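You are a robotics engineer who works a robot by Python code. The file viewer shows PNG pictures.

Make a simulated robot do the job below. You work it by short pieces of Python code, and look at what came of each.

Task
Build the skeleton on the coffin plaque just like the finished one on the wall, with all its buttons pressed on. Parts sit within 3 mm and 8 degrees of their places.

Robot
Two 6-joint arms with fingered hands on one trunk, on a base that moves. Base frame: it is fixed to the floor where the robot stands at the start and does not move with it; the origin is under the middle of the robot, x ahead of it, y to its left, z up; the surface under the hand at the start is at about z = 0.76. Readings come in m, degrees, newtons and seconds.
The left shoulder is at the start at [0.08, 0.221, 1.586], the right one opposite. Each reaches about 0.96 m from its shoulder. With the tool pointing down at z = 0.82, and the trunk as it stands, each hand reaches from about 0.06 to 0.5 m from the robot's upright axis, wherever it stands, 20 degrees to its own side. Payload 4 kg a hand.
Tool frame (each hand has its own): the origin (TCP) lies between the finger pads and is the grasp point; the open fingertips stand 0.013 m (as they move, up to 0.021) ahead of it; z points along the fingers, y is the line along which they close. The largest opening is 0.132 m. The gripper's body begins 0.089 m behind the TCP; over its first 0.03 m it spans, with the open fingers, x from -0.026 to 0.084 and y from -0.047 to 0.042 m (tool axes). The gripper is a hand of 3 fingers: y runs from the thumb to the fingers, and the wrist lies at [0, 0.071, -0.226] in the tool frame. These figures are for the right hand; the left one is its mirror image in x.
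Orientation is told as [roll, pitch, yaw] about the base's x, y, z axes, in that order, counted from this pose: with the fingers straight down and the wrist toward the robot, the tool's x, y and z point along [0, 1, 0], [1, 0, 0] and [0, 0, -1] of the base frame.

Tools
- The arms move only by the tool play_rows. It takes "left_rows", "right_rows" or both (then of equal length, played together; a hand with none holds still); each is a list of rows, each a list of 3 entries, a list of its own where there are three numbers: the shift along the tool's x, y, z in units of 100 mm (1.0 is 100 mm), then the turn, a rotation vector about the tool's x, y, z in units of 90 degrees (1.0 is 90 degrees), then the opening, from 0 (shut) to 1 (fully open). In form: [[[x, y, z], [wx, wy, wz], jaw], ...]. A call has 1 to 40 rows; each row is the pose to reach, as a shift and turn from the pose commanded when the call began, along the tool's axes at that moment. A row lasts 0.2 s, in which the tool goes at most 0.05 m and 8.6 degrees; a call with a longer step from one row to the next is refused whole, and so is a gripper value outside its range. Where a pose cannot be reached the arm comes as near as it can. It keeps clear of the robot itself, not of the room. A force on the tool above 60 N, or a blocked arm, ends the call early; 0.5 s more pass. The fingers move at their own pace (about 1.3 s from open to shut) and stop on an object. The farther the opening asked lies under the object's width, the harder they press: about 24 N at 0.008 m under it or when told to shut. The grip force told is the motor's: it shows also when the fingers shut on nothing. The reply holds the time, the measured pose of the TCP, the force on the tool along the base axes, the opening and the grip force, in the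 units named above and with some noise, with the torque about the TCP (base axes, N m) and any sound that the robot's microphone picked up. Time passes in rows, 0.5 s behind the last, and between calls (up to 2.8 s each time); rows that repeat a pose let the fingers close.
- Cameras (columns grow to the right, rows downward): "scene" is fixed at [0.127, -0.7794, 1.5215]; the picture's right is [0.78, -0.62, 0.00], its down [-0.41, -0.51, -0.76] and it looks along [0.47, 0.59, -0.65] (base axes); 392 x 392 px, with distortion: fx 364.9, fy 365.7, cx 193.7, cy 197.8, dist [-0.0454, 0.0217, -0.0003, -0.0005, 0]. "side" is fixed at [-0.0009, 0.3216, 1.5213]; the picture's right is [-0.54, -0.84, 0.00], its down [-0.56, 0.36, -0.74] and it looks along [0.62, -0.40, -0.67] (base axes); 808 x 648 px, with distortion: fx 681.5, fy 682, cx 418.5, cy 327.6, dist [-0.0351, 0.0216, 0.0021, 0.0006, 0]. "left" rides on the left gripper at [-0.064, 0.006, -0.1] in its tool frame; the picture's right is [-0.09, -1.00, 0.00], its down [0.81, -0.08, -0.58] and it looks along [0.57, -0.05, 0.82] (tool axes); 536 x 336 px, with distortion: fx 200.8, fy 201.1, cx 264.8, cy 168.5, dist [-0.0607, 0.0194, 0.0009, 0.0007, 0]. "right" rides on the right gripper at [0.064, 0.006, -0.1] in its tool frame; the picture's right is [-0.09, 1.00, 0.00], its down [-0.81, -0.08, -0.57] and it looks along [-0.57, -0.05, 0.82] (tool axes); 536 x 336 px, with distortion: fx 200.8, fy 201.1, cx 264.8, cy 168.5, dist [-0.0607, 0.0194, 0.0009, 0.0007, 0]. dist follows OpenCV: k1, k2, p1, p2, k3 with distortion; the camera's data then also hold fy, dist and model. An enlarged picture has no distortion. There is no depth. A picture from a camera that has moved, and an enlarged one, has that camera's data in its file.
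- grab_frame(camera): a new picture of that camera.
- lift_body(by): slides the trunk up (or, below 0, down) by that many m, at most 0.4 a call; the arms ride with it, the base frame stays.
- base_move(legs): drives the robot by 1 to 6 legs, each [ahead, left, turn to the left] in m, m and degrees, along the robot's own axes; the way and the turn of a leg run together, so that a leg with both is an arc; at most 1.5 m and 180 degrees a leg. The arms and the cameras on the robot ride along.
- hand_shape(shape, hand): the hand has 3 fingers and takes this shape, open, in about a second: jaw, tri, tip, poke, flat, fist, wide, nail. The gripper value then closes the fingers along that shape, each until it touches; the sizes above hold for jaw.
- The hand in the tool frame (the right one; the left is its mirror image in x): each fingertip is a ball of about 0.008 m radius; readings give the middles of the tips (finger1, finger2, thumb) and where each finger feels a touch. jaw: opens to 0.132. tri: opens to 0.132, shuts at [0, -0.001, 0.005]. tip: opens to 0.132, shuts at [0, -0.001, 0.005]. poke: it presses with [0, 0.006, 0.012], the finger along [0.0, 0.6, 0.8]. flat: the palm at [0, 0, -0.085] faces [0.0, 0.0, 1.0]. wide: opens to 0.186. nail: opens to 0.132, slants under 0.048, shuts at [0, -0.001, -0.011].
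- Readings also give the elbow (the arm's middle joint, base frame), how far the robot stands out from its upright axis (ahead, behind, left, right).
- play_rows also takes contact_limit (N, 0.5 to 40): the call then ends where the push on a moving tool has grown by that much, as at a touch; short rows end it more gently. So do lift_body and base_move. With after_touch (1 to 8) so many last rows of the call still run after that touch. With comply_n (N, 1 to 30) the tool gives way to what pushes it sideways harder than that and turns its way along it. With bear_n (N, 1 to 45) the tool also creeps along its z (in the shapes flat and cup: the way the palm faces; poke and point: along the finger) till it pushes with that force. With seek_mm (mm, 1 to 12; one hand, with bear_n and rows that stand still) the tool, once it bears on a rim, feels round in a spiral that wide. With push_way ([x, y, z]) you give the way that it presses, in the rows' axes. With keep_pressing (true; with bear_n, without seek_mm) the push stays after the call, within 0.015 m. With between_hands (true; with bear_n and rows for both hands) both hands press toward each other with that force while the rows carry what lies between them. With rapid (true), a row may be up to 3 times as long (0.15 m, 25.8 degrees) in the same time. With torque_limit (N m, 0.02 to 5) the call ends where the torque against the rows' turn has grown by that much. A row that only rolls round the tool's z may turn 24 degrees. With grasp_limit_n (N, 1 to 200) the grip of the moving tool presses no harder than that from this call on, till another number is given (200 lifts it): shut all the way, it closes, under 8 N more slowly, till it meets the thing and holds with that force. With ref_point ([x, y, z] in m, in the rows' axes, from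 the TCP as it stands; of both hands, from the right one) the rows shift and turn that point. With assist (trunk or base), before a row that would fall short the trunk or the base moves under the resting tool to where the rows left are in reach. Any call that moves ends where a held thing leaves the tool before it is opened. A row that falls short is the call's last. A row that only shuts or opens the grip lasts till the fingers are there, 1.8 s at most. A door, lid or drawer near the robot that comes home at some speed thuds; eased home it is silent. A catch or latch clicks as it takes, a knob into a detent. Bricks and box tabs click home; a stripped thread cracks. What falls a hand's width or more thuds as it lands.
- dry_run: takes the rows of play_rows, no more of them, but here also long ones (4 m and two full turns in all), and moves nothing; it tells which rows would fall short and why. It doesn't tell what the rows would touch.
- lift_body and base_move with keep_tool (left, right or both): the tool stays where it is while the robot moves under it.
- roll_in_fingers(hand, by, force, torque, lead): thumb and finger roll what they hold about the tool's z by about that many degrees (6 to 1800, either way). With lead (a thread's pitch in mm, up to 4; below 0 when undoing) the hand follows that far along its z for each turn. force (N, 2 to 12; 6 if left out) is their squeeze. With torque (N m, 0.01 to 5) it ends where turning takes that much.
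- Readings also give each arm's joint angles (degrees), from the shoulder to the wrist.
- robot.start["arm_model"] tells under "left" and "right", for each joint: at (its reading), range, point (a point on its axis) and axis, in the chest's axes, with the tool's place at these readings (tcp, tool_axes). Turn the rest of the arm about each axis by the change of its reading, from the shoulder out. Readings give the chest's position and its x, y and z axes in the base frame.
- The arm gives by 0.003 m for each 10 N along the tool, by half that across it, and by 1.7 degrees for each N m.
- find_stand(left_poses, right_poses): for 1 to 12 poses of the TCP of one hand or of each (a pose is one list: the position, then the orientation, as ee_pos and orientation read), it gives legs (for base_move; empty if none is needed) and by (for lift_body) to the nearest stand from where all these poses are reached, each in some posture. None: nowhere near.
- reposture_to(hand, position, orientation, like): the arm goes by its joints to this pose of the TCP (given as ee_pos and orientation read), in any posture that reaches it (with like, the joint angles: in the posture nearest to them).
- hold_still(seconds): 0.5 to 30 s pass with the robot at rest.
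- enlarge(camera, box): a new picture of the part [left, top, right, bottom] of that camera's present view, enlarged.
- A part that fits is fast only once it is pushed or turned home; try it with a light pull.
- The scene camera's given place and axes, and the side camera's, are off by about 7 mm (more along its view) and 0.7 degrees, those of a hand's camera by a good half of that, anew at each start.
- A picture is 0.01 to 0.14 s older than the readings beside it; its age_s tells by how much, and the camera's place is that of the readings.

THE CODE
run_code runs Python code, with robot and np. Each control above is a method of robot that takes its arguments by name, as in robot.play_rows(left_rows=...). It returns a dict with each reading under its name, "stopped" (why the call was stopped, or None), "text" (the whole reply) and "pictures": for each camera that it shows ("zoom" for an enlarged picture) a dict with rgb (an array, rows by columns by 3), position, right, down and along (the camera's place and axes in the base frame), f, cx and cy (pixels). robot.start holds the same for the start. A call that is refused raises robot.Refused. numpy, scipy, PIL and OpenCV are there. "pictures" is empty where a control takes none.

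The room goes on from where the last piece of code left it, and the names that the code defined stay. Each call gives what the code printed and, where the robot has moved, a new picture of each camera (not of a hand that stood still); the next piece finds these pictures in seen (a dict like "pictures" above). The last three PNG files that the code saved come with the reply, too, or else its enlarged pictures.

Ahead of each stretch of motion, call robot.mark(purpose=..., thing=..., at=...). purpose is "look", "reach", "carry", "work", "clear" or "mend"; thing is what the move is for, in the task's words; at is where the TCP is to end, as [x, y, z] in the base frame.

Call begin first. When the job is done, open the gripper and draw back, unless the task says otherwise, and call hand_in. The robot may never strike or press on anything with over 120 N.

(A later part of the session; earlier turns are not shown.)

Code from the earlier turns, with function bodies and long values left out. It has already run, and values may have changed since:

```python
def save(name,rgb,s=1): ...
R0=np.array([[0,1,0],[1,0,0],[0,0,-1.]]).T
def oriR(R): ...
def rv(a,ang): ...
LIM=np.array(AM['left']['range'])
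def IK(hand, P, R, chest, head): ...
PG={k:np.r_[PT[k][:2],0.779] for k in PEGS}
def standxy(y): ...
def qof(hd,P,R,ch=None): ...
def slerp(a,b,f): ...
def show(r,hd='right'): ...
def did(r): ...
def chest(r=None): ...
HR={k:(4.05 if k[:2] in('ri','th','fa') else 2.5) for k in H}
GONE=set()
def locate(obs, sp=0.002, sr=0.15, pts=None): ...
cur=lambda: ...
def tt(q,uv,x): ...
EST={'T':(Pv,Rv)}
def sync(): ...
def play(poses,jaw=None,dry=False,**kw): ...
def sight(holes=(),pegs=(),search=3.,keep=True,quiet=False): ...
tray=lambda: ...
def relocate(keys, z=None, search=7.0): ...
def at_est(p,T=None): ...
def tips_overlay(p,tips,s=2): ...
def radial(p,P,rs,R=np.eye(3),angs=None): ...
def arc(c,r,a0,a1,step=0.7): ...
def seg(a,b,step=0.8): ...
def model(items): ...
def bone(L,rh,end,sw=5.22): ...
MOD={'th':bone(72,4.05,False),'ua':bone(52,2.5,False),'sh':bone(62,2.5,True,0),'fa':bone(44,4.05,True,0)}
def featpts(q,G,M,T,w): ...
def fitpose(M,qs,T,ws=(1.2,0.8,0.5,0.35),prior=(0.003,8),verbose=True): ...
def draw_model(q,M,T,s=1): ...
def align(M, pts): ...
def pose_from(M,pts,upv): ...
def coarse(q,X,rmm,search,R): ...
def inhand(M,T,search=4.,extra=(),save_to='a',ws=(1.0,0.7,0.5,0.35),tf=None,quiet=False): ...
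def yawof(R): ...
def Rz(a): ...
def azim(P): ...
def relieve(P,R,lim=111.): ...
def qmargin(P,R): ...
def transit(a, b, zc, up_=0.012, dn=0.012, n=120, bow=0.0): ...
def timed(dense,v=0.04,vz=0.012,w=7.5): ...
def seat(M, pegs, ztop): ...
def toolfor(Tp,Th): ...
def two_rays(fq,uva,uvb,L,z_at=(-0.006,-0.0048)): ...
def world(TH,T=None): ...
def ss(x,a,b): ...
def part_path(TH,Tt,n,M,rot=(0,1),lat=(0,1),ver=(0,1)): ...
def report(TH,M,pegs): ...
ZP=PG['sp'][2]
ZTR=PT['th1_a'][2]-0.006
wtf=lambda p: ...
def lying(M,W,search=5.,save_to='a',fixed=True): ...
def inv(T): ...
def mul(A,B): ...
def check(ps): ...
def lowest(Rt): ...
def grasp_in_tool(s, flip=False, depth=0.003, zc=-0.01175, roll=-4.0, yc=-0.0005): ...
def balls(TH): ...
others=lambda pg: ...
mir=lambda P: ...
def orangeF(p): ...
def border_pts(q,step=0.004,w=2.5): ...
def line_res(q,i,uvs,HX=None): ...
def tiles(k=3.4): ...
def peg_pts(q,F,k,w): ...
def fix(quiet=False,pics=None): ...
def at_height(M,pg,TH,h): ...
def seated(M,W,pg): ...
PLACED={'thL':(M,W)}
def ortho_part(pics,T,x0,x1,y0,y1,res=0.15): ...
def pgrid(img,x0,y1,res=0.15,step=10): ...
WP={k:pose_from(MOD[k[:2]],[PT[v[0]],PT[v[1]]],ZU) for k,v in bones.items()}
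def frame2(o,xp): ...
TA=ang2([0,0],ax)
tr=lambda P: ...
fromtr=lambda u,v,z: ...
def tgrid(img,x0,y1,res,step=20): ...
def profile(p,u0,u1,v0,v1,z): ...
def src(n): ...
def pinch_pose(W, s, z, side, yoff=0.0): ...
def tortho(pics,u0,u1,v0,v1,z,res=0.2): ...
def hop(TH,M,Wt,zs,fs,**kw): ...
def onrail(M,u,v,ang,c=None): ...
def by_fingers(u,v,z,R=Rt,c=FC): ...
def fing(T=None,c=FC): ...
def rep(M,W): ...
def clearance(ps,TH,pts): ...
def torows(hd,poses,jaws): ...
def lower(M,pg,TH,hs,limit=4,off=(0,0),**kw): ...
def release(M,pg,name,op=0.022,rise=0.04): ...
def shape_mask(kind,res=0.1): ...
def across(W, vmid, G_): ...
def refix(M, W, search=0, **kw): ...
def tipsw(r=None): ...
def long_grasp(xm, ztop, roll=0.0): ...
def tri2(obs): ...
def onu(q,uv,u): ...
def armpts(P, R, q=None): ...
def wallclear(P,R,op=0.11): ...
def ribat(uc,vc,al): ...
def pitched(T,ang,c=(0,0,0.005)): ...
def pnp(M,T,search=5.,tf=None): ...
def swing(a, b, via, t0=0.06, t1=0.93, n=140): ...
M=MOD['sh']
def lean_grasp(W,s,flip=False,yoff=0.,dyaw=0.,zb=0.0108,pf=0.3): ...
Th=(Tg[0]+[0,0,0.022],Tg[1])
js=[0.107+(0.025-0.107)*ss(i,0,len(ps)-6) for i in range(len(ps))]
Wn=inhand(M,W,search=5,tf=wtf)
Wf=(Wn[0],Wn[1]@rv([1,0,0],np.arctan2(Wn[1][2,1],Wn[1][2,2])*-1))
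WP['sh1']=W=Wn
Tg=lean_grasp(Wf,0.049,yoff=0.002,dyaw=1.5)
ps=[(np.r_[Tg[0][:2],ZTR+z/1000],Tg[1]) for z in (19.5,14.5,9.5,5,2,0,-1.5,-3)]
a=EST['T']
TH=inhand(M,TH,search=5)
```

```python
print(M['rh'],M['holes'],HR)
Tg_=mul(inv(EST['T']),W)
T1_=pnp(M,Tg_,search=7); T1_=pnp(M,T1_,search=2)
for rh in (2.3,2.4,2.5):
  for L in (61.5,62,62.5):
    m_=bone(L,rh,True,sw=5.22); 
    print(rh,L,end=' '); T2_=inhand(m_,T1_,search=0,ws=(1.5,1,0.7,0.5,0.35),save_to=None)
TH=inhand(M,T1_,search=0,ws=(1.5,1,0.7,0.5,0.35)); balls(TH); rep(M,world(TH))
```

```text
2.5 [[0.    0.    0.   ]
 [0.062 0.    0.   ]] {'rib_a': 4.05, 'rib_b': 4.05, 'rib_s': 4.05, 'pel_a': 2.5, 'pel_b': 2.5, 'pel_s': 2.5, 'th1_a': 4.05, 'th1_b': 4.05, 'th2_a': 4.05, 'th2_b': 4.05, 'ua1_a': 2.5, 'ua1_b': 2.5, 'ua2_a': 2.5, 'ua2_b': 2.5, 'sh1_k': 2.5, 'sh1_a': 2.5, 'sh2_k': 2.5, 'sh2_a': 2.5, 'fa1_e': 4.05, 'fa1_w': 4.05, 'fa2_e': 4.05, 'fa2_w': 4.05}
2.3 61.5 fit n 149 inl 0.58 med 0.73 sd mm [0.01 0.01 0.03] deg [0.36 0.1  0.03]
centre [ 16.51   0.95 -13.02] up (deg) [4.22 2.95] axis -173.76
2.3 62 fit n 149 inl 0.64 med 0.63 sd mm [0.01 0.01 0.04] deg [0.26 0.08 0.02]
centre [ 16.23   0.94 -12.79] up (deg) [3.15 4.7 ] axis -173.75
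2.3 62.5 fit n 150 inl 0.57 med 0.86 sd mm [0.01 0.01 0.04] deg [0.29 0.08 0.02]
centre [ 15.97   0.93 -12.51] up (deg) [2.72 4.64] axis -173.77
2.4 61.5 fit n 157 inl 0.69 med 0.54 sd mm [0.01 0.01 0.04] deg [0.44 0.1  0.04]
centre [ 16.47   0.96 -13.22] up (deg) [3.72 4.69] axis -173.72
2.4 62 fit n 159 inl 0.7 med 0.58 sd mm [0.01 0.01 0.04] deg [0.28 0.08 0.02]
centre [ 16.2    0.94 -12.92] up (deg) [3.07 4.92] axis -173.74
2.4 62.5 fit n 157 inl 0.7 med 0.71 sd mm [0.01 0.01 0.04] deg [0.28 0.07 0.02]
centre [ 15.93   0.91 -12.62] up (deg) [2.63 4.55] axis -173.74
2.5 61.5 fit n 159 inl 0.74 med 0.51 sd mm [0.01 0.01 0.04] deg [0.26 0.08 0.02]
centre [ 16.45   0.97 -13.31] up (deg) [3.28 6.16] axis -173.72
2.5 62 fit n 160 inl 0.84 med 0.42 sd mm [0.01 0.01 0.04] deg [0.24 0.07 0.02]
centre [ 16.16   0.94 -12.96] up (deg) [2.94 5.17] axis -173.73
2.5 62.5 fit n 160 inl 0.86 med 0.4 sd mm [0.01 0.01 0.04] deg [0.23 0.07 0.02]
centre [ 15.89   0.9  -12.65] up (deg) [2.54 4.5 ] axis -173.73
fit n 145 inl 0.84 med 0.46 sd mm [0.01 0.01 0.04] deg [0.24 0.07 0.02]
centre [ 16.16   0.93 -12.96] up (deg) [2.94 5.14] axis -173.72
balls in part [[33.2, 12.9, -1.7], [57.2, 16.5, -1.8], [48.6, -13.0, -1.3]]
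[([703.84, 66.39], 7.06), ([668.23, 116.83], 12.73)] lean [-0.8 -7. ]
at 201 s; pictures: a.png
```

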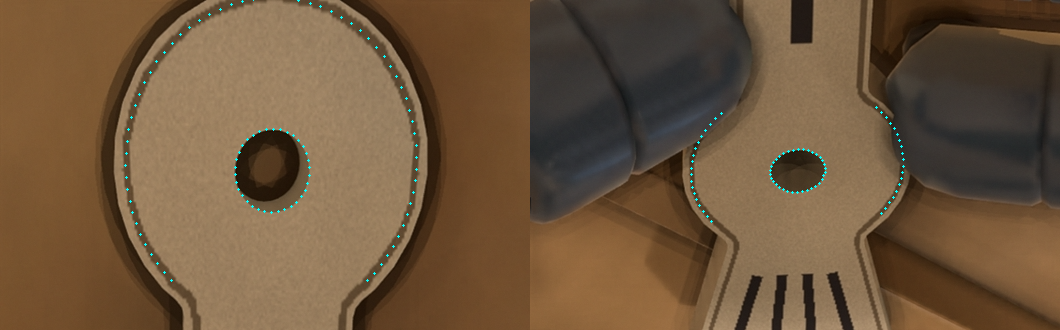

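```python
a=EST['T']; s0=(inv(TH)[0])[0]; print(s0)
Wt=onrail(M,680,133.6,180+TA,c=[s0,0,0]); Gt=(TH[0],TH[1]); b=toolfor(Wt,TH); b=pitched(b,0)
Rn=Rz(yawof(b[1]))@R0@rv([1,0,0],np.radians(-4.)); cb=np.array([0,0.0003,-0.012]); b=(b[0]+b[1]@cb-Rn@cb,Rn); print(oriR(b[1]),(b[0][2]-ZTR)*1000); rep(M,mul(b,TH))
ps=[]
for z,f in zip([4,10,12,12,12,12,11.5,9,5,2.4],[0,.07,.21,.36,.51,.66,.81,.94,1,1]):
    P,R=slerp(a,b,f); ps.append((np.r_[P[:2],ZTR+z/1000],R))
check(ps)
robot.mark(purpose='carry',thing='shin bone',at=b[0].tolist())
r=play(ps)
o=sight(tray(),keep=False)
TH=inhand(M,pnp(M,TH,search=3),search=0,ws=(1.5,1,0.7,0.5,0.35)); balls(TH); rep(M,world(TH)); tipsw()
```

```text
0.046347559366297544
[  0.     -4.    -76.028] 0.16664062756466258
[([726.38, 133.4], 11.51), ([664.47, 133.63], 14.81)] lean [ 3.  -0.8]
rows 10 margin 7.8 end 37.1 max tilt 4.0 | every row is in reach
t 203.6 stop None pos [0.658, 0.2208, 0.7687] ori [-0.1, -4.3, -76.4] F [-0.6, -0.4, 0.8] open 0.0117 grip 5.9 chest 1.3611
   > right_touch: [[0.0118, 0.0063, -0.0113], [-0.0128, 0.0082, -0.011], [-0.0018, -0.0071, -0.0128]]
   > right joints allow a turn about the tool's z of: [50.0, -90.0]
seen ['ua2_a', 'ua2_b', 'sh2_k', 'sh2_a'] pose [0.6561 0.2212 0.7696] [ -0.12  -4.09 -76.4 ] vs est [ 0.49 -0.13 -1.73] err px 0.17
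fit n 148 inl 0.81 med 0.48 sd mm [0.01 0.01 0.04] deg [0.24 0.07 0.01]
centre [ 16.1    0.84 -13.64] up (deg) [0.35 4.79] axis -173.69
balls in part [[33.3, 13.0, -2.3], [57.2, 16.5, -1.3], [48.5, -12.9, -1.2]]
[([726.86, 133.11], 14.01), ([664.86, 133.6], 14.6)] lean [ 0.5 -0.7]
tips [[693.5, 120.4, 11.9], [669.5, 117.1, 13.1], [678.4, 146.4, 13.4]]
at 204 s; pictures: scene, right, side, a.png
```

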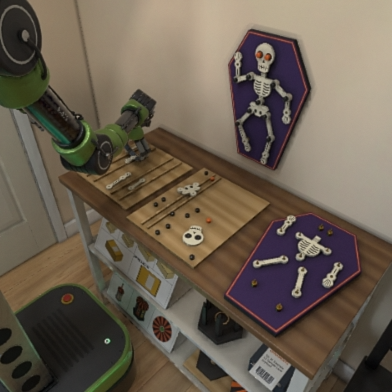

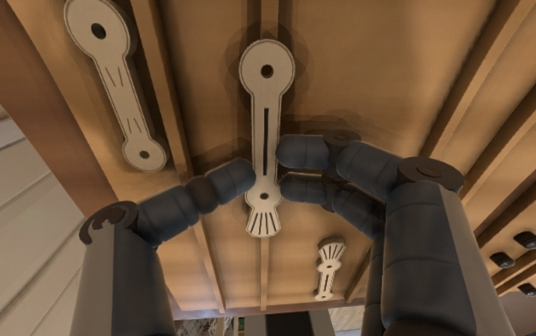

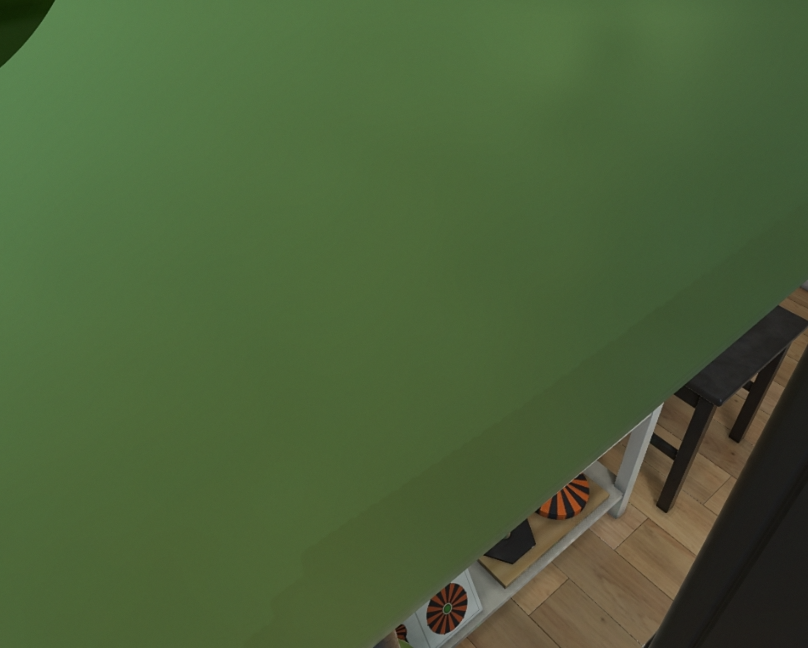

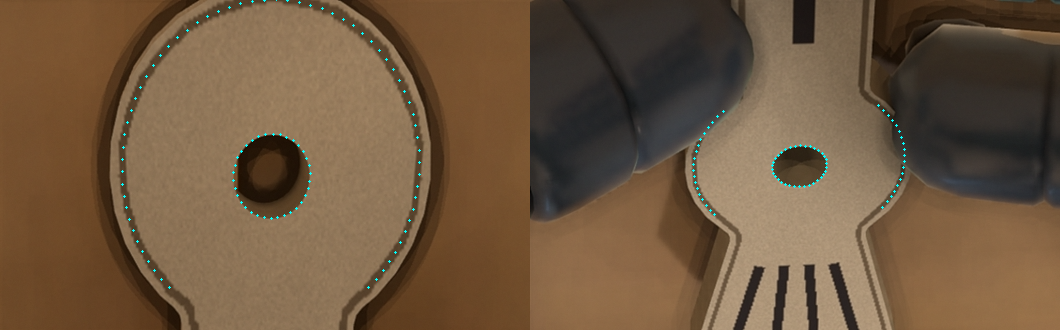

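```python
a=EST['T']
ps=[(a[0]+[0,0,-dz/1000],a[1]) for dz in (1.2,2.2,2.7)]
robot.mark(purpose='work',thing='shin bone',at=ps[-1][0].tolist())
r=play(ps)
o=sight(tray(),keep=False)
TH=inhand(M,pnp(M,TH,search=3),search=0,ws=(1.5,1,0.7,0.5,0.35)); balls(TH); rep(M,world(TH))
tl=[wtf(p) for p in tiles()]; save('b',tortho(tl,460,790,20,240,ZTR,0.32))
pg=['knR','anR']
Tq=at_height(M,pg,TH,28.5); print(Tq[0],oriR(Tq[1]))
ps=timed(transit(EST['T'],Tq,0.83),v=0.045,vz=0.015,w=7.8); check(ps)
print(clearance(ps,TH,[[-.0105,0,-.006],[.0975,0,-.006],[0.046,0,-.015]]))
```

```text
t 204.3 stop None pos [0.657, 0.2206, 0.7693] ori [0.0, -4.1, -76.4] F [0.1, -0.5, 2.6] open 0.0118 grip 6.3 chest 1.3612
   > right_touch: [[0.0116, 0.0068, -0.0121], [-0.0117, 0.008, -0.0107], [-0.0014, -0.0071, -0.0119]]
   > right joints allow a turn about the tool's z of: [50.0, -90.0]
seen ['ua2_a', 'ua2_b', 'sh2_k', 'sh2_a'] pose [0.6565 0.2212 0.7684] [ -0.13  -4.01 -76.44] vs est [ 0.35 -0.05  1.52] err px 0.17
fit n 148 inl 0.84 med 0.48 sd mm [0.01 0.01 0.04] deg [0.23 0.06 0.01]
centre [ 16.02   0.9  -14.44] up (deg) [-0.09  4.52] axis -173.67
balls in part [[33.2, 13.0, -3.1], [57.2, 16.5, -1.9], [48.5, -13.0, -1.8]]
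[([727.13, 132.96], 13.87), ([665.14, 133.48], 13.98)] lean [ 0.1 -0.5]
[ 0.5881 -0.529   0.798 ] [ -0.092   -4.5294 -83.9114]
rows 24 margin -6.6 end -5.0 max tilt 18.4 | right hand would fall short: row 20, 21, 22, 23, 24 (row 20: joint 5 at its end (1 is at the shoulder); short by 0.028 m and 3.0 degrees; the last pose is in reach with the trunk moved by 0.05 m; with assist the robot looks for a place from which the rows are in reach)
[-27. -12.   3.  18.  28.  28.  28.  28.  28.  28.  28.  28.  28.  28.  27.  26.  24.  23.  24.  27.  28.  16.   1.  -4.]
at 204 s; pictures: scene, side, a.png, b.png
```

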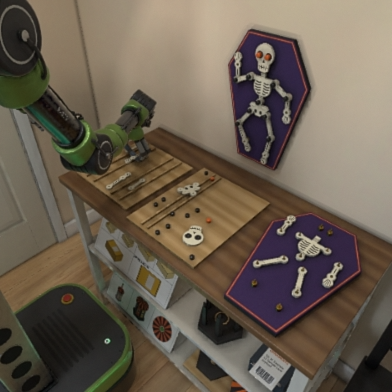

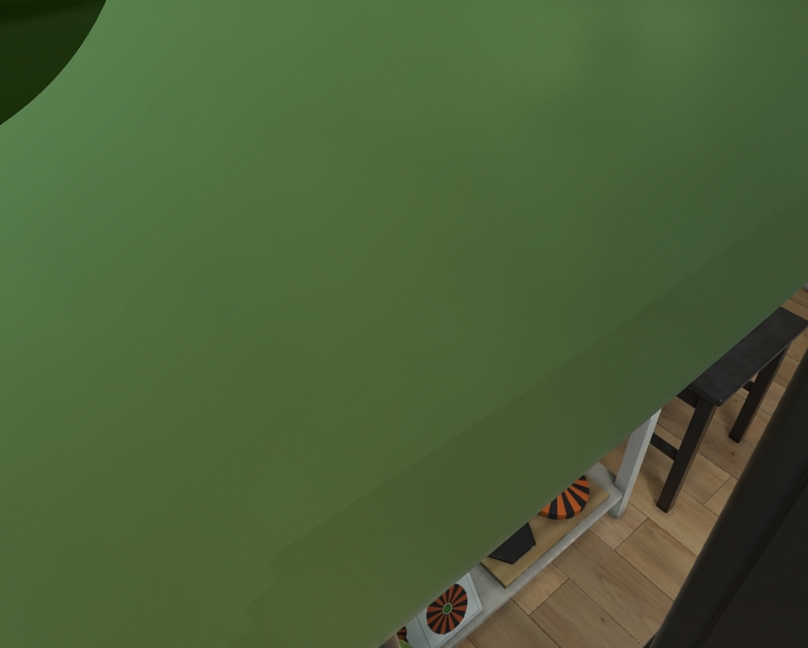

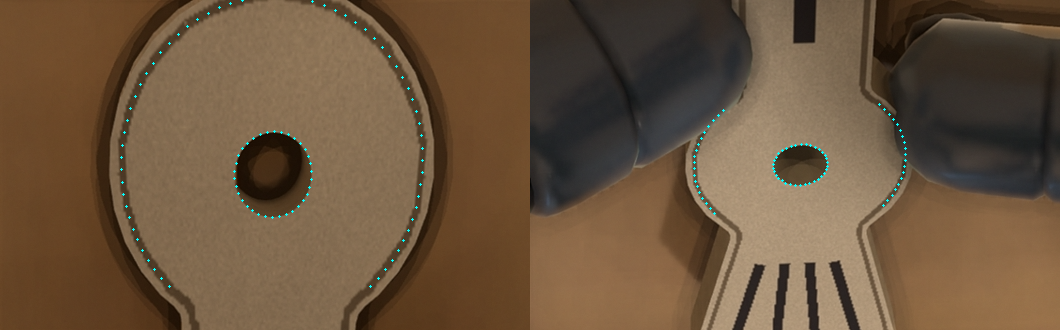

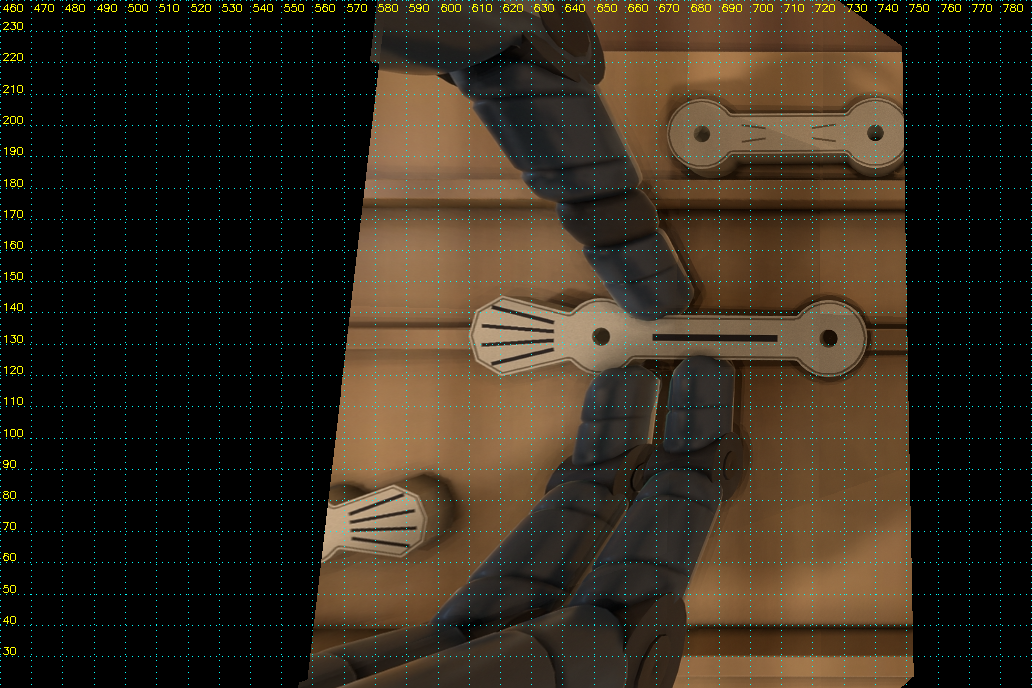

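```python
def qm(P,R,z=None,y=None):
    c,hd=chest(); c=c.copy()
    if y is not None: c[:2]+=standxy(y)-standxy(0.068)
    if z is not None: c[2]=z
    q=qof('right',P,R,(c,hd))
    if q is None: return -99
    D=IK('right',P,R,c,hd)[1]
    return min(min(min(q[i]-LIM[i,0],LIM[i,1]-q[i]) for i in (0,1,3,4,5,6)),(0.722-D)*1000)
zs_=[1.36,1.38,1.40,1.41,1.42,1.43,1.44,1.46,1.48]
def line_(nm,T,y=None): print('%-12s'%nm,*['%5.0f'%min(qm(T[0]+[0,0,dz],T[1],z,y) for dz in (0,0.02)) for z in zs_])
print(' '*12,*['%5.2f'%z for z in zs_])
line_('shR',at_height(M,pg,TH,11.5)); line_('shR y0',at_height(M,pg,TH,11.5),0.0);line_('shR y-.1',at_height(M,pg,TH,11.5),-0.1)
V_=lambda u,v,yaw,z=0.013:(fromtr(u,v,ZTR+z),Rz(yaw)@R0)
line_('ua2 cage',V_(716,197,-174)); line_('ua2 corner',V_(764,210,138)); line_('ua1 push',V_(550,12,-172)); line_('ua1 edge',V_(495,12,-172))
line_('sh2 cage',V_(553,73,-166)); line_('sh2 edge',V_(505,73,-172))
B_=lambda a,b,f,yaw:(np.r_[(PG[a]*(1-f)+PG[b]*f)[:2],ZP+0.024],Rz(yaw)@R0)
line_('shL long',B_('knL','anL',0.74,37.5)); line_('shL long y.13',B_('knL','anL',0.74,37.5),0.13); line_('shL cross',B_('knL','anL',0.74,127.5)); line_('uaL long',B_('shL','elL',0.5,122.7)); line_('uaR long',B_('shR','elR',0.5,67.6)); line_('uaR long-',B_('shR','elR',0.5,-112.4))
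line_('pel 188',B_('hipL','hipR',0.5,187.7)); line_('pel 98',B_('hipL','hipR',0.5,97.7)); line_('sk 98',B_('eyeL','eyeR',0.5,97.7)); line_('sk 188',B_('eyeL','eyeR',0.5,187.7))
```

```text
1.36  1.38  1.40  1.41  1.42  1.43  1.44  1.46  1.48
shR             -6    -2     1     3     6     8     9   -99   -99
shR y0         -10    -7    -4    -2    -0     2     3     7    11
shR y-.1       -10    -8    -5    -3    -2    -0     1     5     8
ua2 cage        41    43    33    27    21    15     9   -99   -99
ua2 corner     -99   -99   -99   -99   -99   -99   -99   -99   -99
ua1 push        27    29    30    31    32    33    33    35    37
ua1 edge        29    32    35    37    38    40    41    42    44
sh2 cage        28    30    31    32    33    33    34    36    38
sh2 edge        35    38    42    43    45    46    47    49    51
shL long         2     5     7     8    10    11    12    15    18
shL long y.13     8    10    13    14    16    17    19    22    25
shL cross        8     8     9    10    10    10    11    12    13
uaL long        32    34    36    37    38    39    40    31    19
uaR long       -99   -99   -99   -99   -99   -99   -99   -99   -99
uaR long-      -99   -99   -99   -99   -99   -99   -99   -99   -99
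pel 188         42    44    46    47    48    49    50    49    36
pel 98          40    43    46    47    49    50    52    46    33
sk 98          -99   -99   -99   -99   -99   -99   -99   -99   -99
sk 188         -99   -99   -99   -99   -99   -99   -99   -99   -99
at 204 s; pictures: none, as the robot has not moved
```

```python
robot.mark(purpose='carry',thing='shin bone',at=at_height(M,pg,TH,12)[0].tolist())
r=did(robot.lift_body(by=0.06)); show(r); EST['T']=(EST['T'][0]+[0,0,0.0595],EST['T'][1])
o=sight(tray(),keep=False,search=5)
TH=inhand(M,pnp(M,TH,search=3),search=0,save_to=None); balls(TH)
Tq=at_height(M,pg,TH,28.5)
ps=timed(transit(EST['T'],Tq,0.826),v=0.045,vz=0.014,w=7.8); check(ps)
```

```text
t 205.5 stop None pos [0.6562, 0.2194, 0.8259] ori [-0.2, -4.2, -76.4] F [-0.6, 0.0, 0.5] open 0.0117 grip 6.3 chest 1.4209
   > right_touch: [[0.0119, 0.0072, -0.0117], [-0.012, 0.0076, -0.0116], [-0.0015, -0.0073, -0.012]]
seen ['ua2_a', 'ua2_b', 'sh2_k', 'sh2_a'] pose [0.6556 0.221  0.8257] [ -0.25  -4.05 -76.43] vs est [-0.89 -0.24 -2.29] err px 0.05
fit n 146 inl 0.87 med 0.43 sd mm [0.01 0.01 0.04] deg [0.24 0.07 0.01]
centre [ 16.07   0.91 -13.62] up (deg) [1.06 4.29] axis -173.44
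balls in part [[33.1, 12.9, -2.5], [57.1, 16.6, -1.7], [48.6, -12.9, -1.2]]
rows 20 margin 2.9 end 6.2 max tilt 11.9 | every row is in reach
at 205 s; pictures: scene, right, left, side, 1446_zoom.png, 1448_zoom.png, 1449_zoom.png
```

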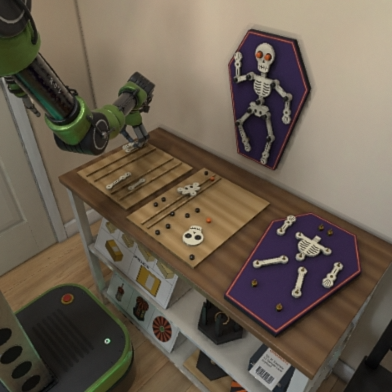

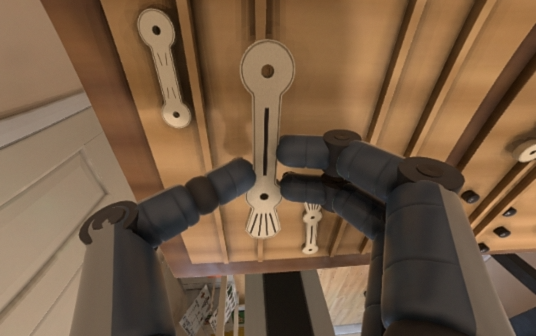

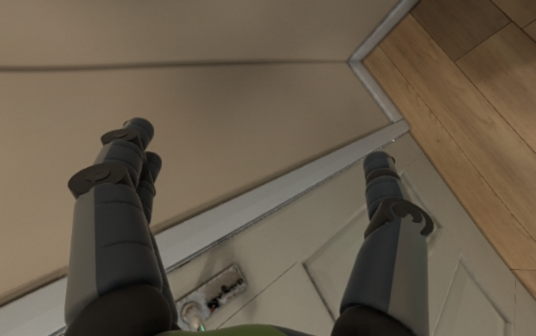

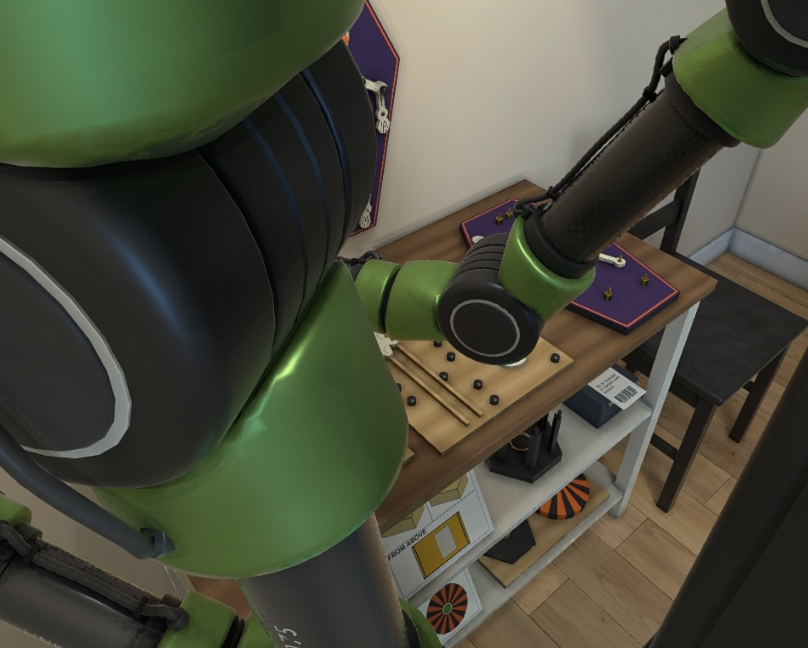

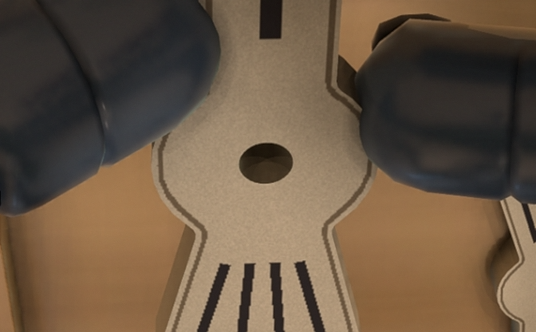

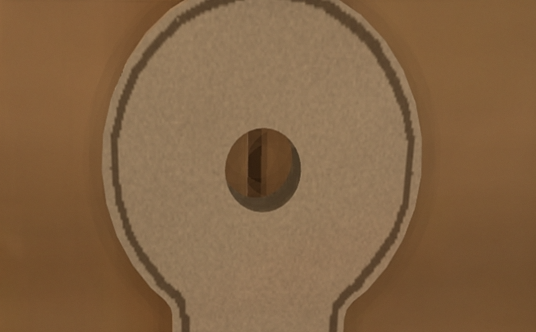

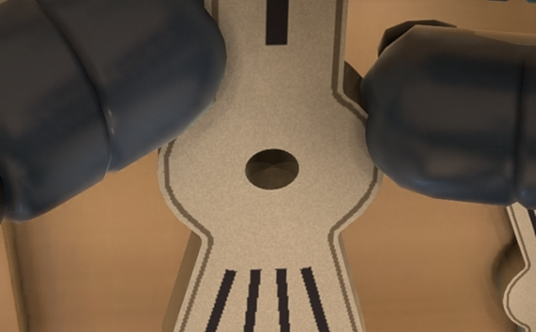

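```python
r=play(ps)
TH=inhand(M,pnp(M,TH,search=3),search=0); balls(TH); fix(); e=report(TH,M,pg)
```

```text
t 210.8 stop None pos [0.5924, -0.5309, 0.8027] ori [1.5, -4.6, -83.7] F [0.0, -0.8, -0.1] open 0.0106 grip 6.3 chest 1.4192
   > right_touch: [[0.0124, 0.0072, -0.0117], [-0.0132, 0.0082, -0.0113], [-0.0016, -0.0063, -0.0121]]
   > right joints allow a turn about the tool's z of: [130.0, -210.0]
fit n 155 inl 0.86 med 0.5 sd mm [0.01 0.01 0.04] deg [0.22 0.06 0.01]
centre [ 14.41   0.68 -12.87] up (deg) [1.33 4.02] axis -173.55
balls in part [[31.5, 12.9, -1.7], [56.1, 16.3, -2.2], [46.9, -12.9, -1.6]]
fix: lines [1, 2, 3] pegs ['anL'] med 0.19 sd [0.14 0.14 0.1 ] pose [ 0.5916 -0.5303  0.8025] [  1.39  -4.5  -83.72] vs est [-0.8   0.64 -0.16]
underside holes vs pegs [[1.5, -1.29, 31.91], [1.62, -1.38, 31.69]] tilt [-0.11  0.47]
at 211 s; pictures: scene, right, side, a.png
```

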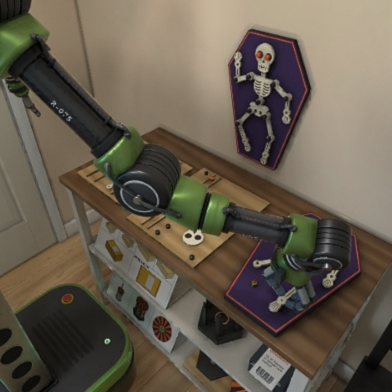

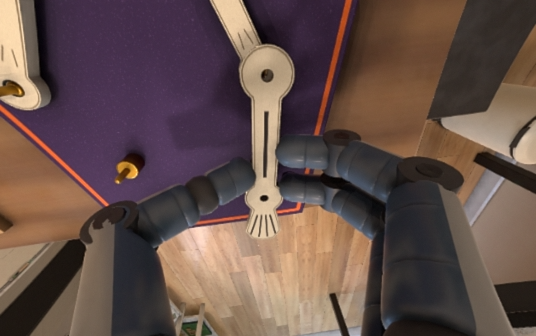

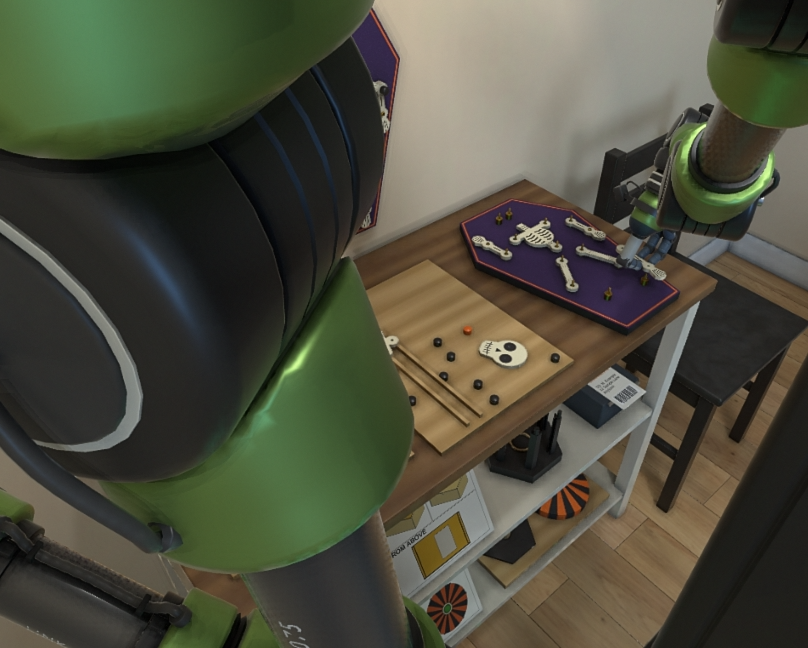

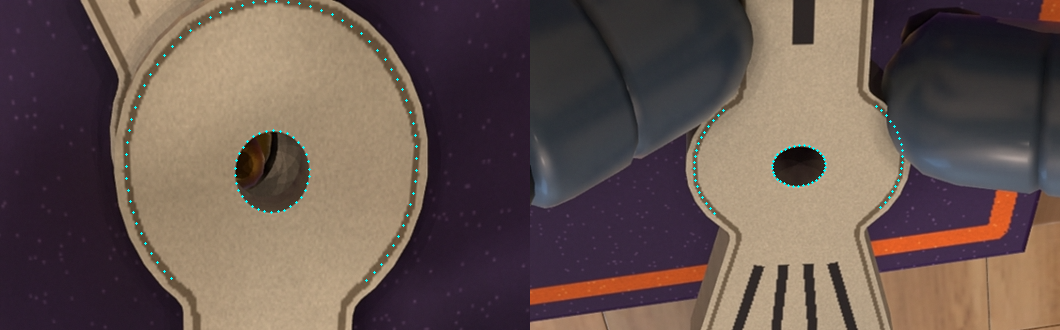

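```python
r=lower(M,pg,TH,[28.5,25.6],off=(0.3,0))
TH0=TH; TH=inhand(M,TH,search=0,save_to=None); fix(); e=report(TH,M,pg); print('creep',np.round((TH[0]-TH0[0])*1000,2))
if np.linalg.norm(e[:,:2],axis=1).max()<1.3:
    r=lower(M,pg,TH,[e[:,2].mean()-0.6,22.5,20,17.5,15,13],limit=2.5,off=(0.15,0))
    TH=inhand(M,TH,search=0); fix(); e=report(TH,M,pg)
```

```text
t 211.6 stop None pos [0.5909, -0.5302, 0.7962] ori [1.4, -3.8, -83.7] F [0.3, -0.6, -0.1] open 0.0106 grip 6.0 chest 1.4192
   > right_touch: [[0.0115, 0.0073, -0.0121], [-0.0125, 0.0077, -0.0108], [-0.0007, -0.008, -0.0113]]
   > right joints allow a turn about the tool's z of: [130.0, -210.0]
fit n 152 inl 0.88 med 0.54 sd mm [0.01 0.01 0.04] deg [0.2  0.06 0.01]
centre [ 14.33   0.63 -13.47] up (deg) [-0.5   4.26] axis -174.12
fix: lines [1, 2, 3] pegs ['anL'] med 0.17 sd [0.12 0.13 0.09] pose [ 0.5905 -0.5286  0.796 ] [  1.33  -3.74 -83.73] vs est [ 0.14  0.25 -0.37]
underside holes vs pegs [[0.45, 0.75, 26.81], [0.6, -0.06, 24.81]] tilt [-1.76 -0.72]
creep [-0.03 -0.35 -1.59]
t 213.0 stop stopped in row 4 (right hand): the force on the tool changed by as much as was asked; the commanded pose now lies on the row's line, as far along as the tool got pos [0.5927, -0.5283, 0.7927] ori [-0.2, -4.4, -84.2] F [-1.0, 0.4, -0.4] open 0.0109 grip 6.1 chest 1.4191
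   > right_touch: [[0.012, 0.0069, -0.0121], [-0.0134, 0.0083, -0.0103], [-0.0016, -0.0077, -0.0127]]
   > right joints allow a turn about the tool's z of: [130.0, -210.0]
   > stopped in row 4 (right hand): the force on the tool changed by as much as was asked; the commanded pose now lies on the row's line, as far along as the tool got
fit n 153 inl 0.88 med 0.53 sd mm [0.01 0.01 0.04] deg [0.23 0.07 0.01]
centre [ 13.98   0.7  -12.96] up (deg) [2.28 4.24] axis -173.96
fix: lines [1, 2, 3] pegs ['anL'] med 0.22 sd [0.12 0.14 0.1 ] pose [ 0.5909 -0.5285  0.7922] [ -0.32  -4.32 -84.19] vs est [-1.37 -1.76 -0.23]
underside holes vs pegs [[0.46, 0.18, 19.83], [0.64, 0.37, 22.51]] tilt [2.58 0.34]
at 213 s; pictures: scene, right, side, a.png
```

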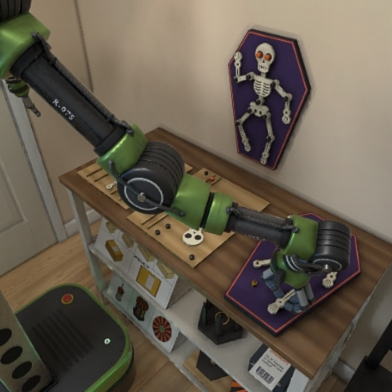

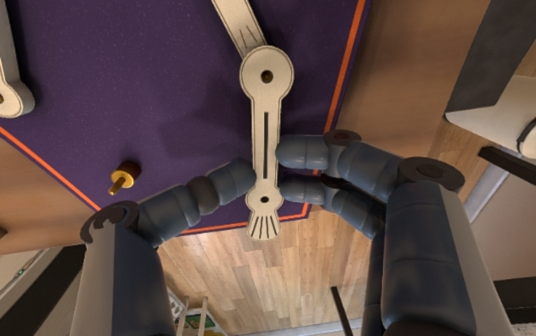

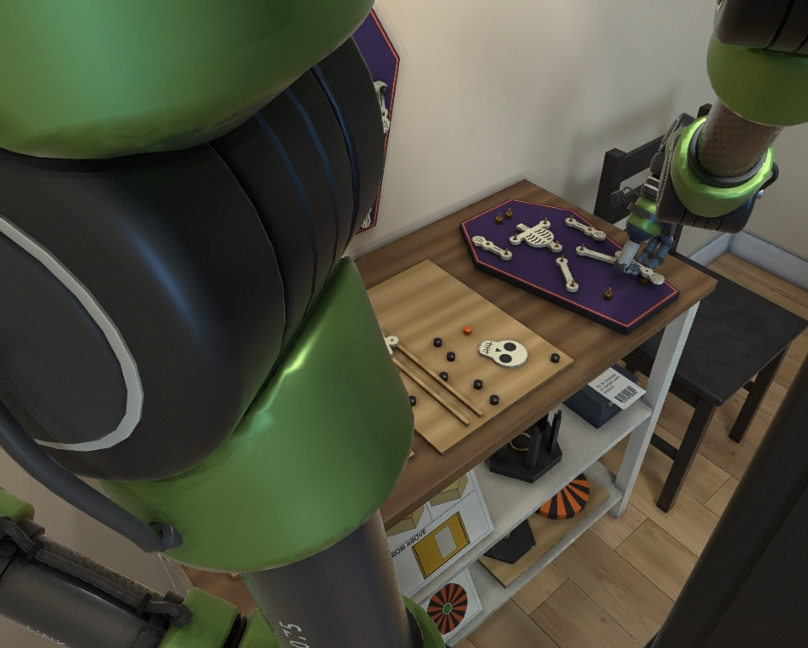

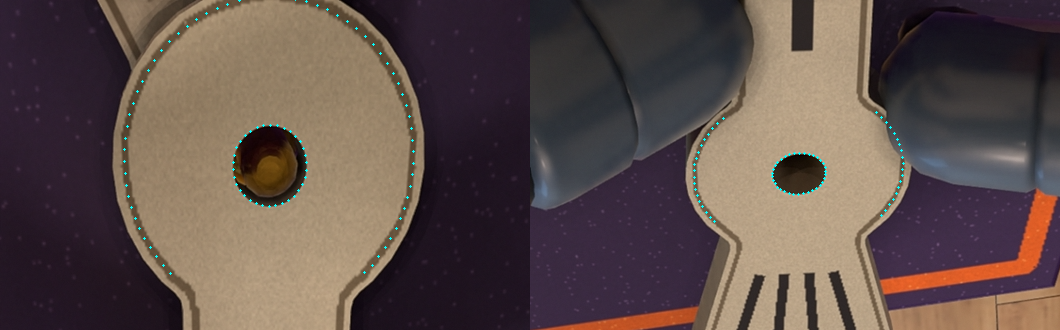

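```python
a=EST['T']; d=-np.r_[e[:,:2].mean(0),0]/1000*1.15
ps=[(a[0]+d,a[1])]+[at_height(M,pg,TH,h_) for h_ in (19.8,18,15.8,13.6,12.3)]
r=play(ps,contact_limit=3.5)
TH=inhand(M,TH,search=0,ws=(1.5,1,0.7,0.5,0.35)); fix(); e=report(TH,M,pg); balls(TH)
```

```text
t 214.7 stop None pos [0.5919, -0.5293, 0.7831] ori [2.0, -4.3, -84.2] F [0.4, -0.6, -0.7] open 0.011 grip 5.6 chest 1.4192
   > right_touch: [[0.0126, 0.0073, -0.0119], [-0.0135, 0.0084, -0.0118], [-0.001, -0.007, -0.0117]]
   > right joints allow a turn about the tool's z of: [130.0, -210.0]
fit n 140 inl 0.88 med 0.5 sd mm [0.01 0.01 0.04] deg [0.21 0.07 0.01]
centre [ 14.11   1.02 -13.44] up (deg) [0.88 4.15] axis -173.34
fix: lines [1, 2, 3] pegs ['anL'] med 0.18 sd [0.11 0.14 0.1 ] pose [ 0.5902 -0.5282  0.783 ] [  1.93  -4.25 -84.3 ] vs est [-0.45  0.49  0.24]
underside holes vs pegs [[-0.18, -0.14, 13.56], [-0.04, 0.55, 12.33]] tilt [-1.04 -0.01]
balls in part [[31.4, 12.4, -1.0], [55.1, 15.4, -2.2], [46.6, -12.5, -2.1]]
at 215 s; pictures: scene, right, side, a.png
```

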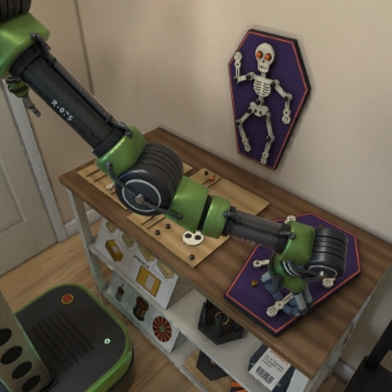

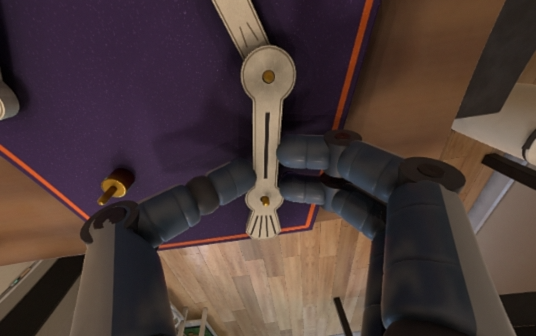

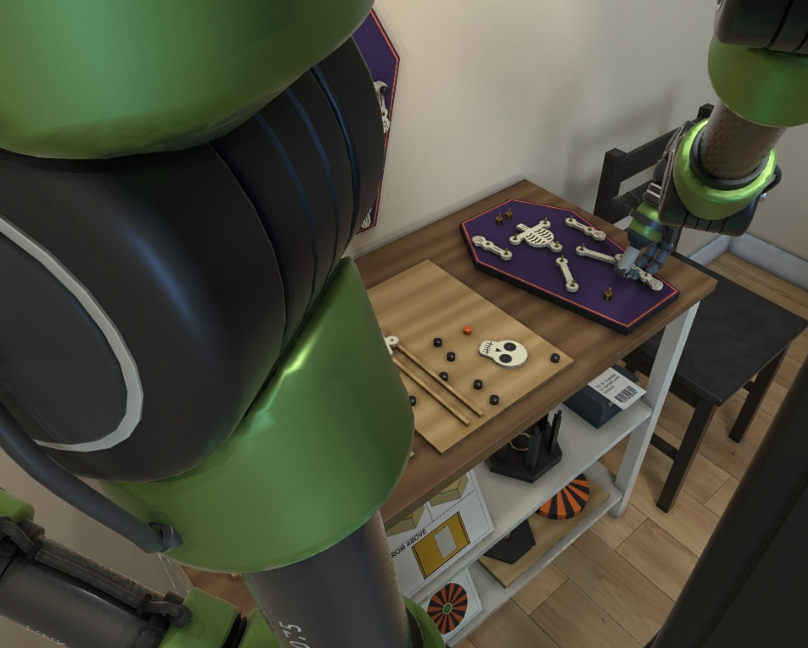

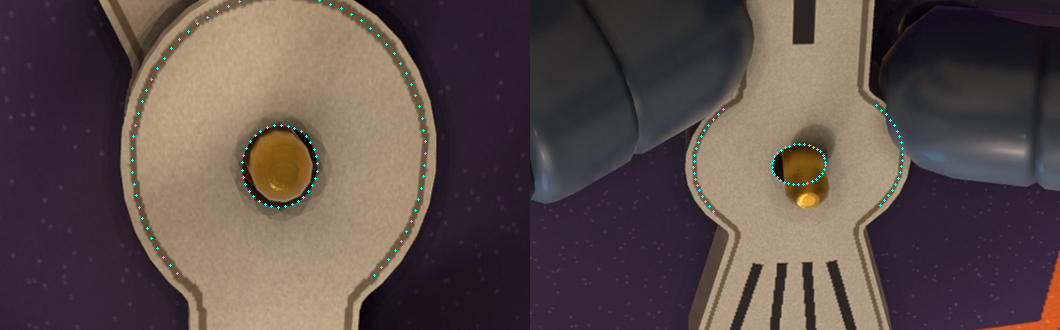

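```python
Wn=release(M,pg,'shin bone',op=0.028,rise=0.036); PLACED['shR']=(M,Wn)
```

```text
t 217.2 stop None pos [0.5901, -0.5287, 0.8188] ori [2.0, -4.3, -84.2] F [1.0, 0.7, 0.0] open 0.0281 grip 0.1 chest 1.4192
   > right joints allow a turn about the tool's z of: [130.0, 0.0]
fix: lines [1, 2, 3] pegs ['anL'] med 0.17 sd [0.15 0.15 0.09] pose [ 0.5897 -0.5282  0.8194] [  1.9   -4.28 -84.33] vs est [-0.53  0.02  0.46]
fit n 154 inl 0.94 med 0.4 sd mm [0.01 0.01 0.06] deg [0.34 0.1  0.01]
centre [ 603.65 -526.92  795.1 ] up (deg) [ 0.26 -0.5 ] axis 179.08
SEATED? underside holes vs pegs [[-0.46, -0.16, 11.03], [-0.34, 0.56, 11.22]] tilt [ 0.26 -0.5 ]
at 217 s; pictures: scene, right, side, a.png
```

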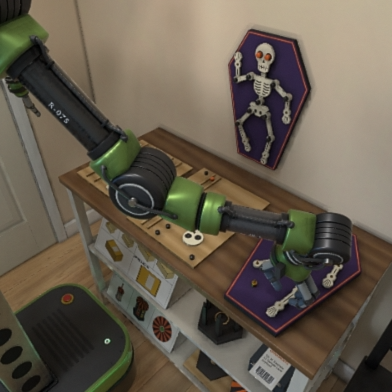

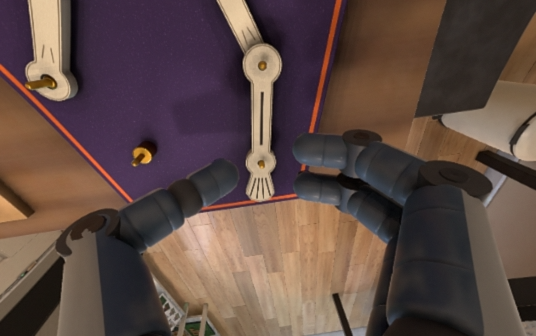

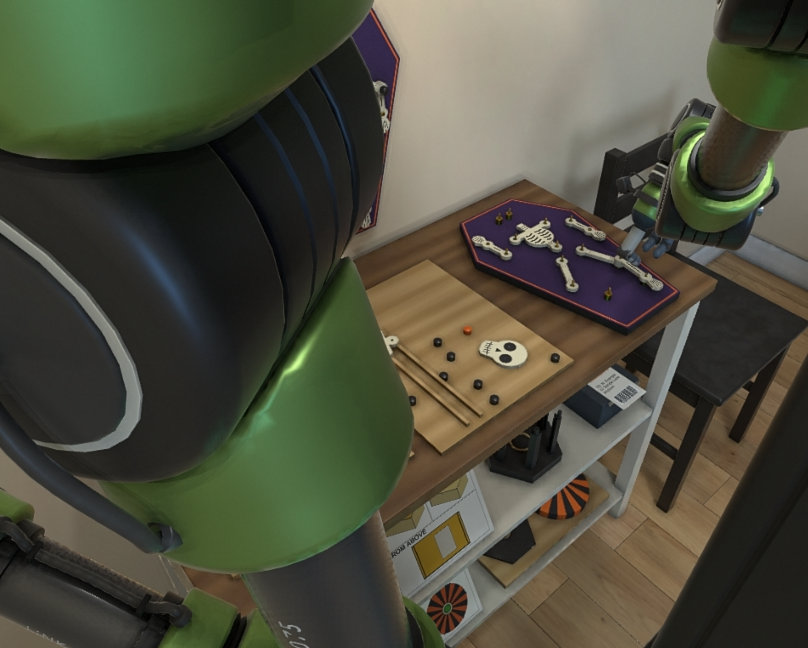

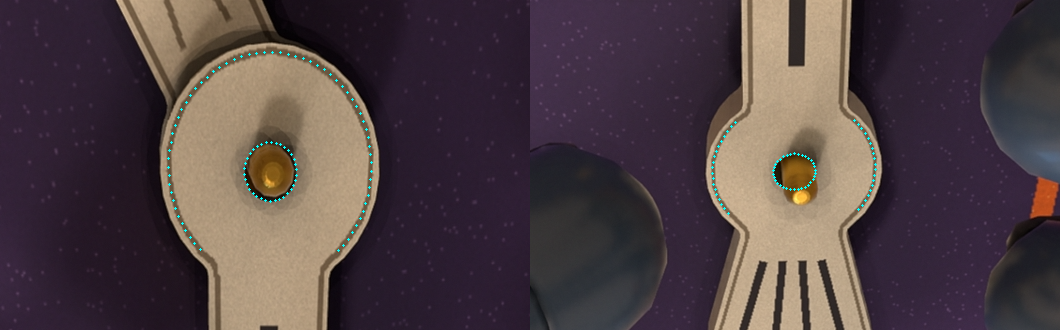

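```python
W=WP['sh2']
def nail_pose(W,s,z,side,yoff=0.0015,roll=3.5):
    P,R=pinch_pose(W,s,z,side,yoff); return P,R@rv([1,0,0],np.radians(-roll))
T1=nail_pose(W,0.038,ZTR+0.024,-1); print(T1[0],oriR(T1[1]),qmargin(*T1))
ps=timed(transit(EST['T'],T1,0.822),v=0.047,vz=0.014); check(ps)
robot.mark(purpose='reach',thing='shin bone',at=[*T1[0][:2],ZTR])
r=play(ps,jaw=0.0175,grasp_limit_n=200)
o=sight(tray(),search=5,keep=False)
Wn=inhand(M,W,search=4,tf=wtf); rep(M,Wn); tipsw()
tl=[wtf(p) for p in tiles()]; TL3=tl; save('b',tortho(tl,440,640,-70,160,ZTR,0.25))
```

```text
[0.5318 0.143  0.793 ] [  0.      -3.5    -76.2306] 36.39655468361974
rows 18 margin 0.9 end 36.4 max tilt 11.3 | every row is in reach
t 221.8 stop None pos [0.5313, 0.1428, 0.79] ori [0.3, -3.7, -76.0] F [-0.4, -0.4, -0.3] open 0.0188 grip 0.0 chest 1.4203
   > right joints allow a turn about the tool's z of: [50.0, -60.0]
seen ['ua1_a', 'sh2_k', 'sh2_a'] pose [0.53   0.1442 0.7905] [  0.16  -3.75 -75.98] vs est [-1.8   1.26 -2.45] err px 0.06
fit n 171 inl 0.98 med 0.26 sd mm [0.04 0.01 0.09] deg [0.18 0.08 0.01]
centre [524.42 142.72 774.63] up (deg) [0.25 0.21] axis 13.74
[([507.96, 68.08], 5.83), ([569.62, 74.62], 5.52)] lean [0.3 0.2]
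tips [[559.3, 56.5, 32.8], [534.6, 54.5, 33.2], [542.2, 90.8, 32.5]]
at 222 s; pictures: scene, right, side, a.png, b.png
```

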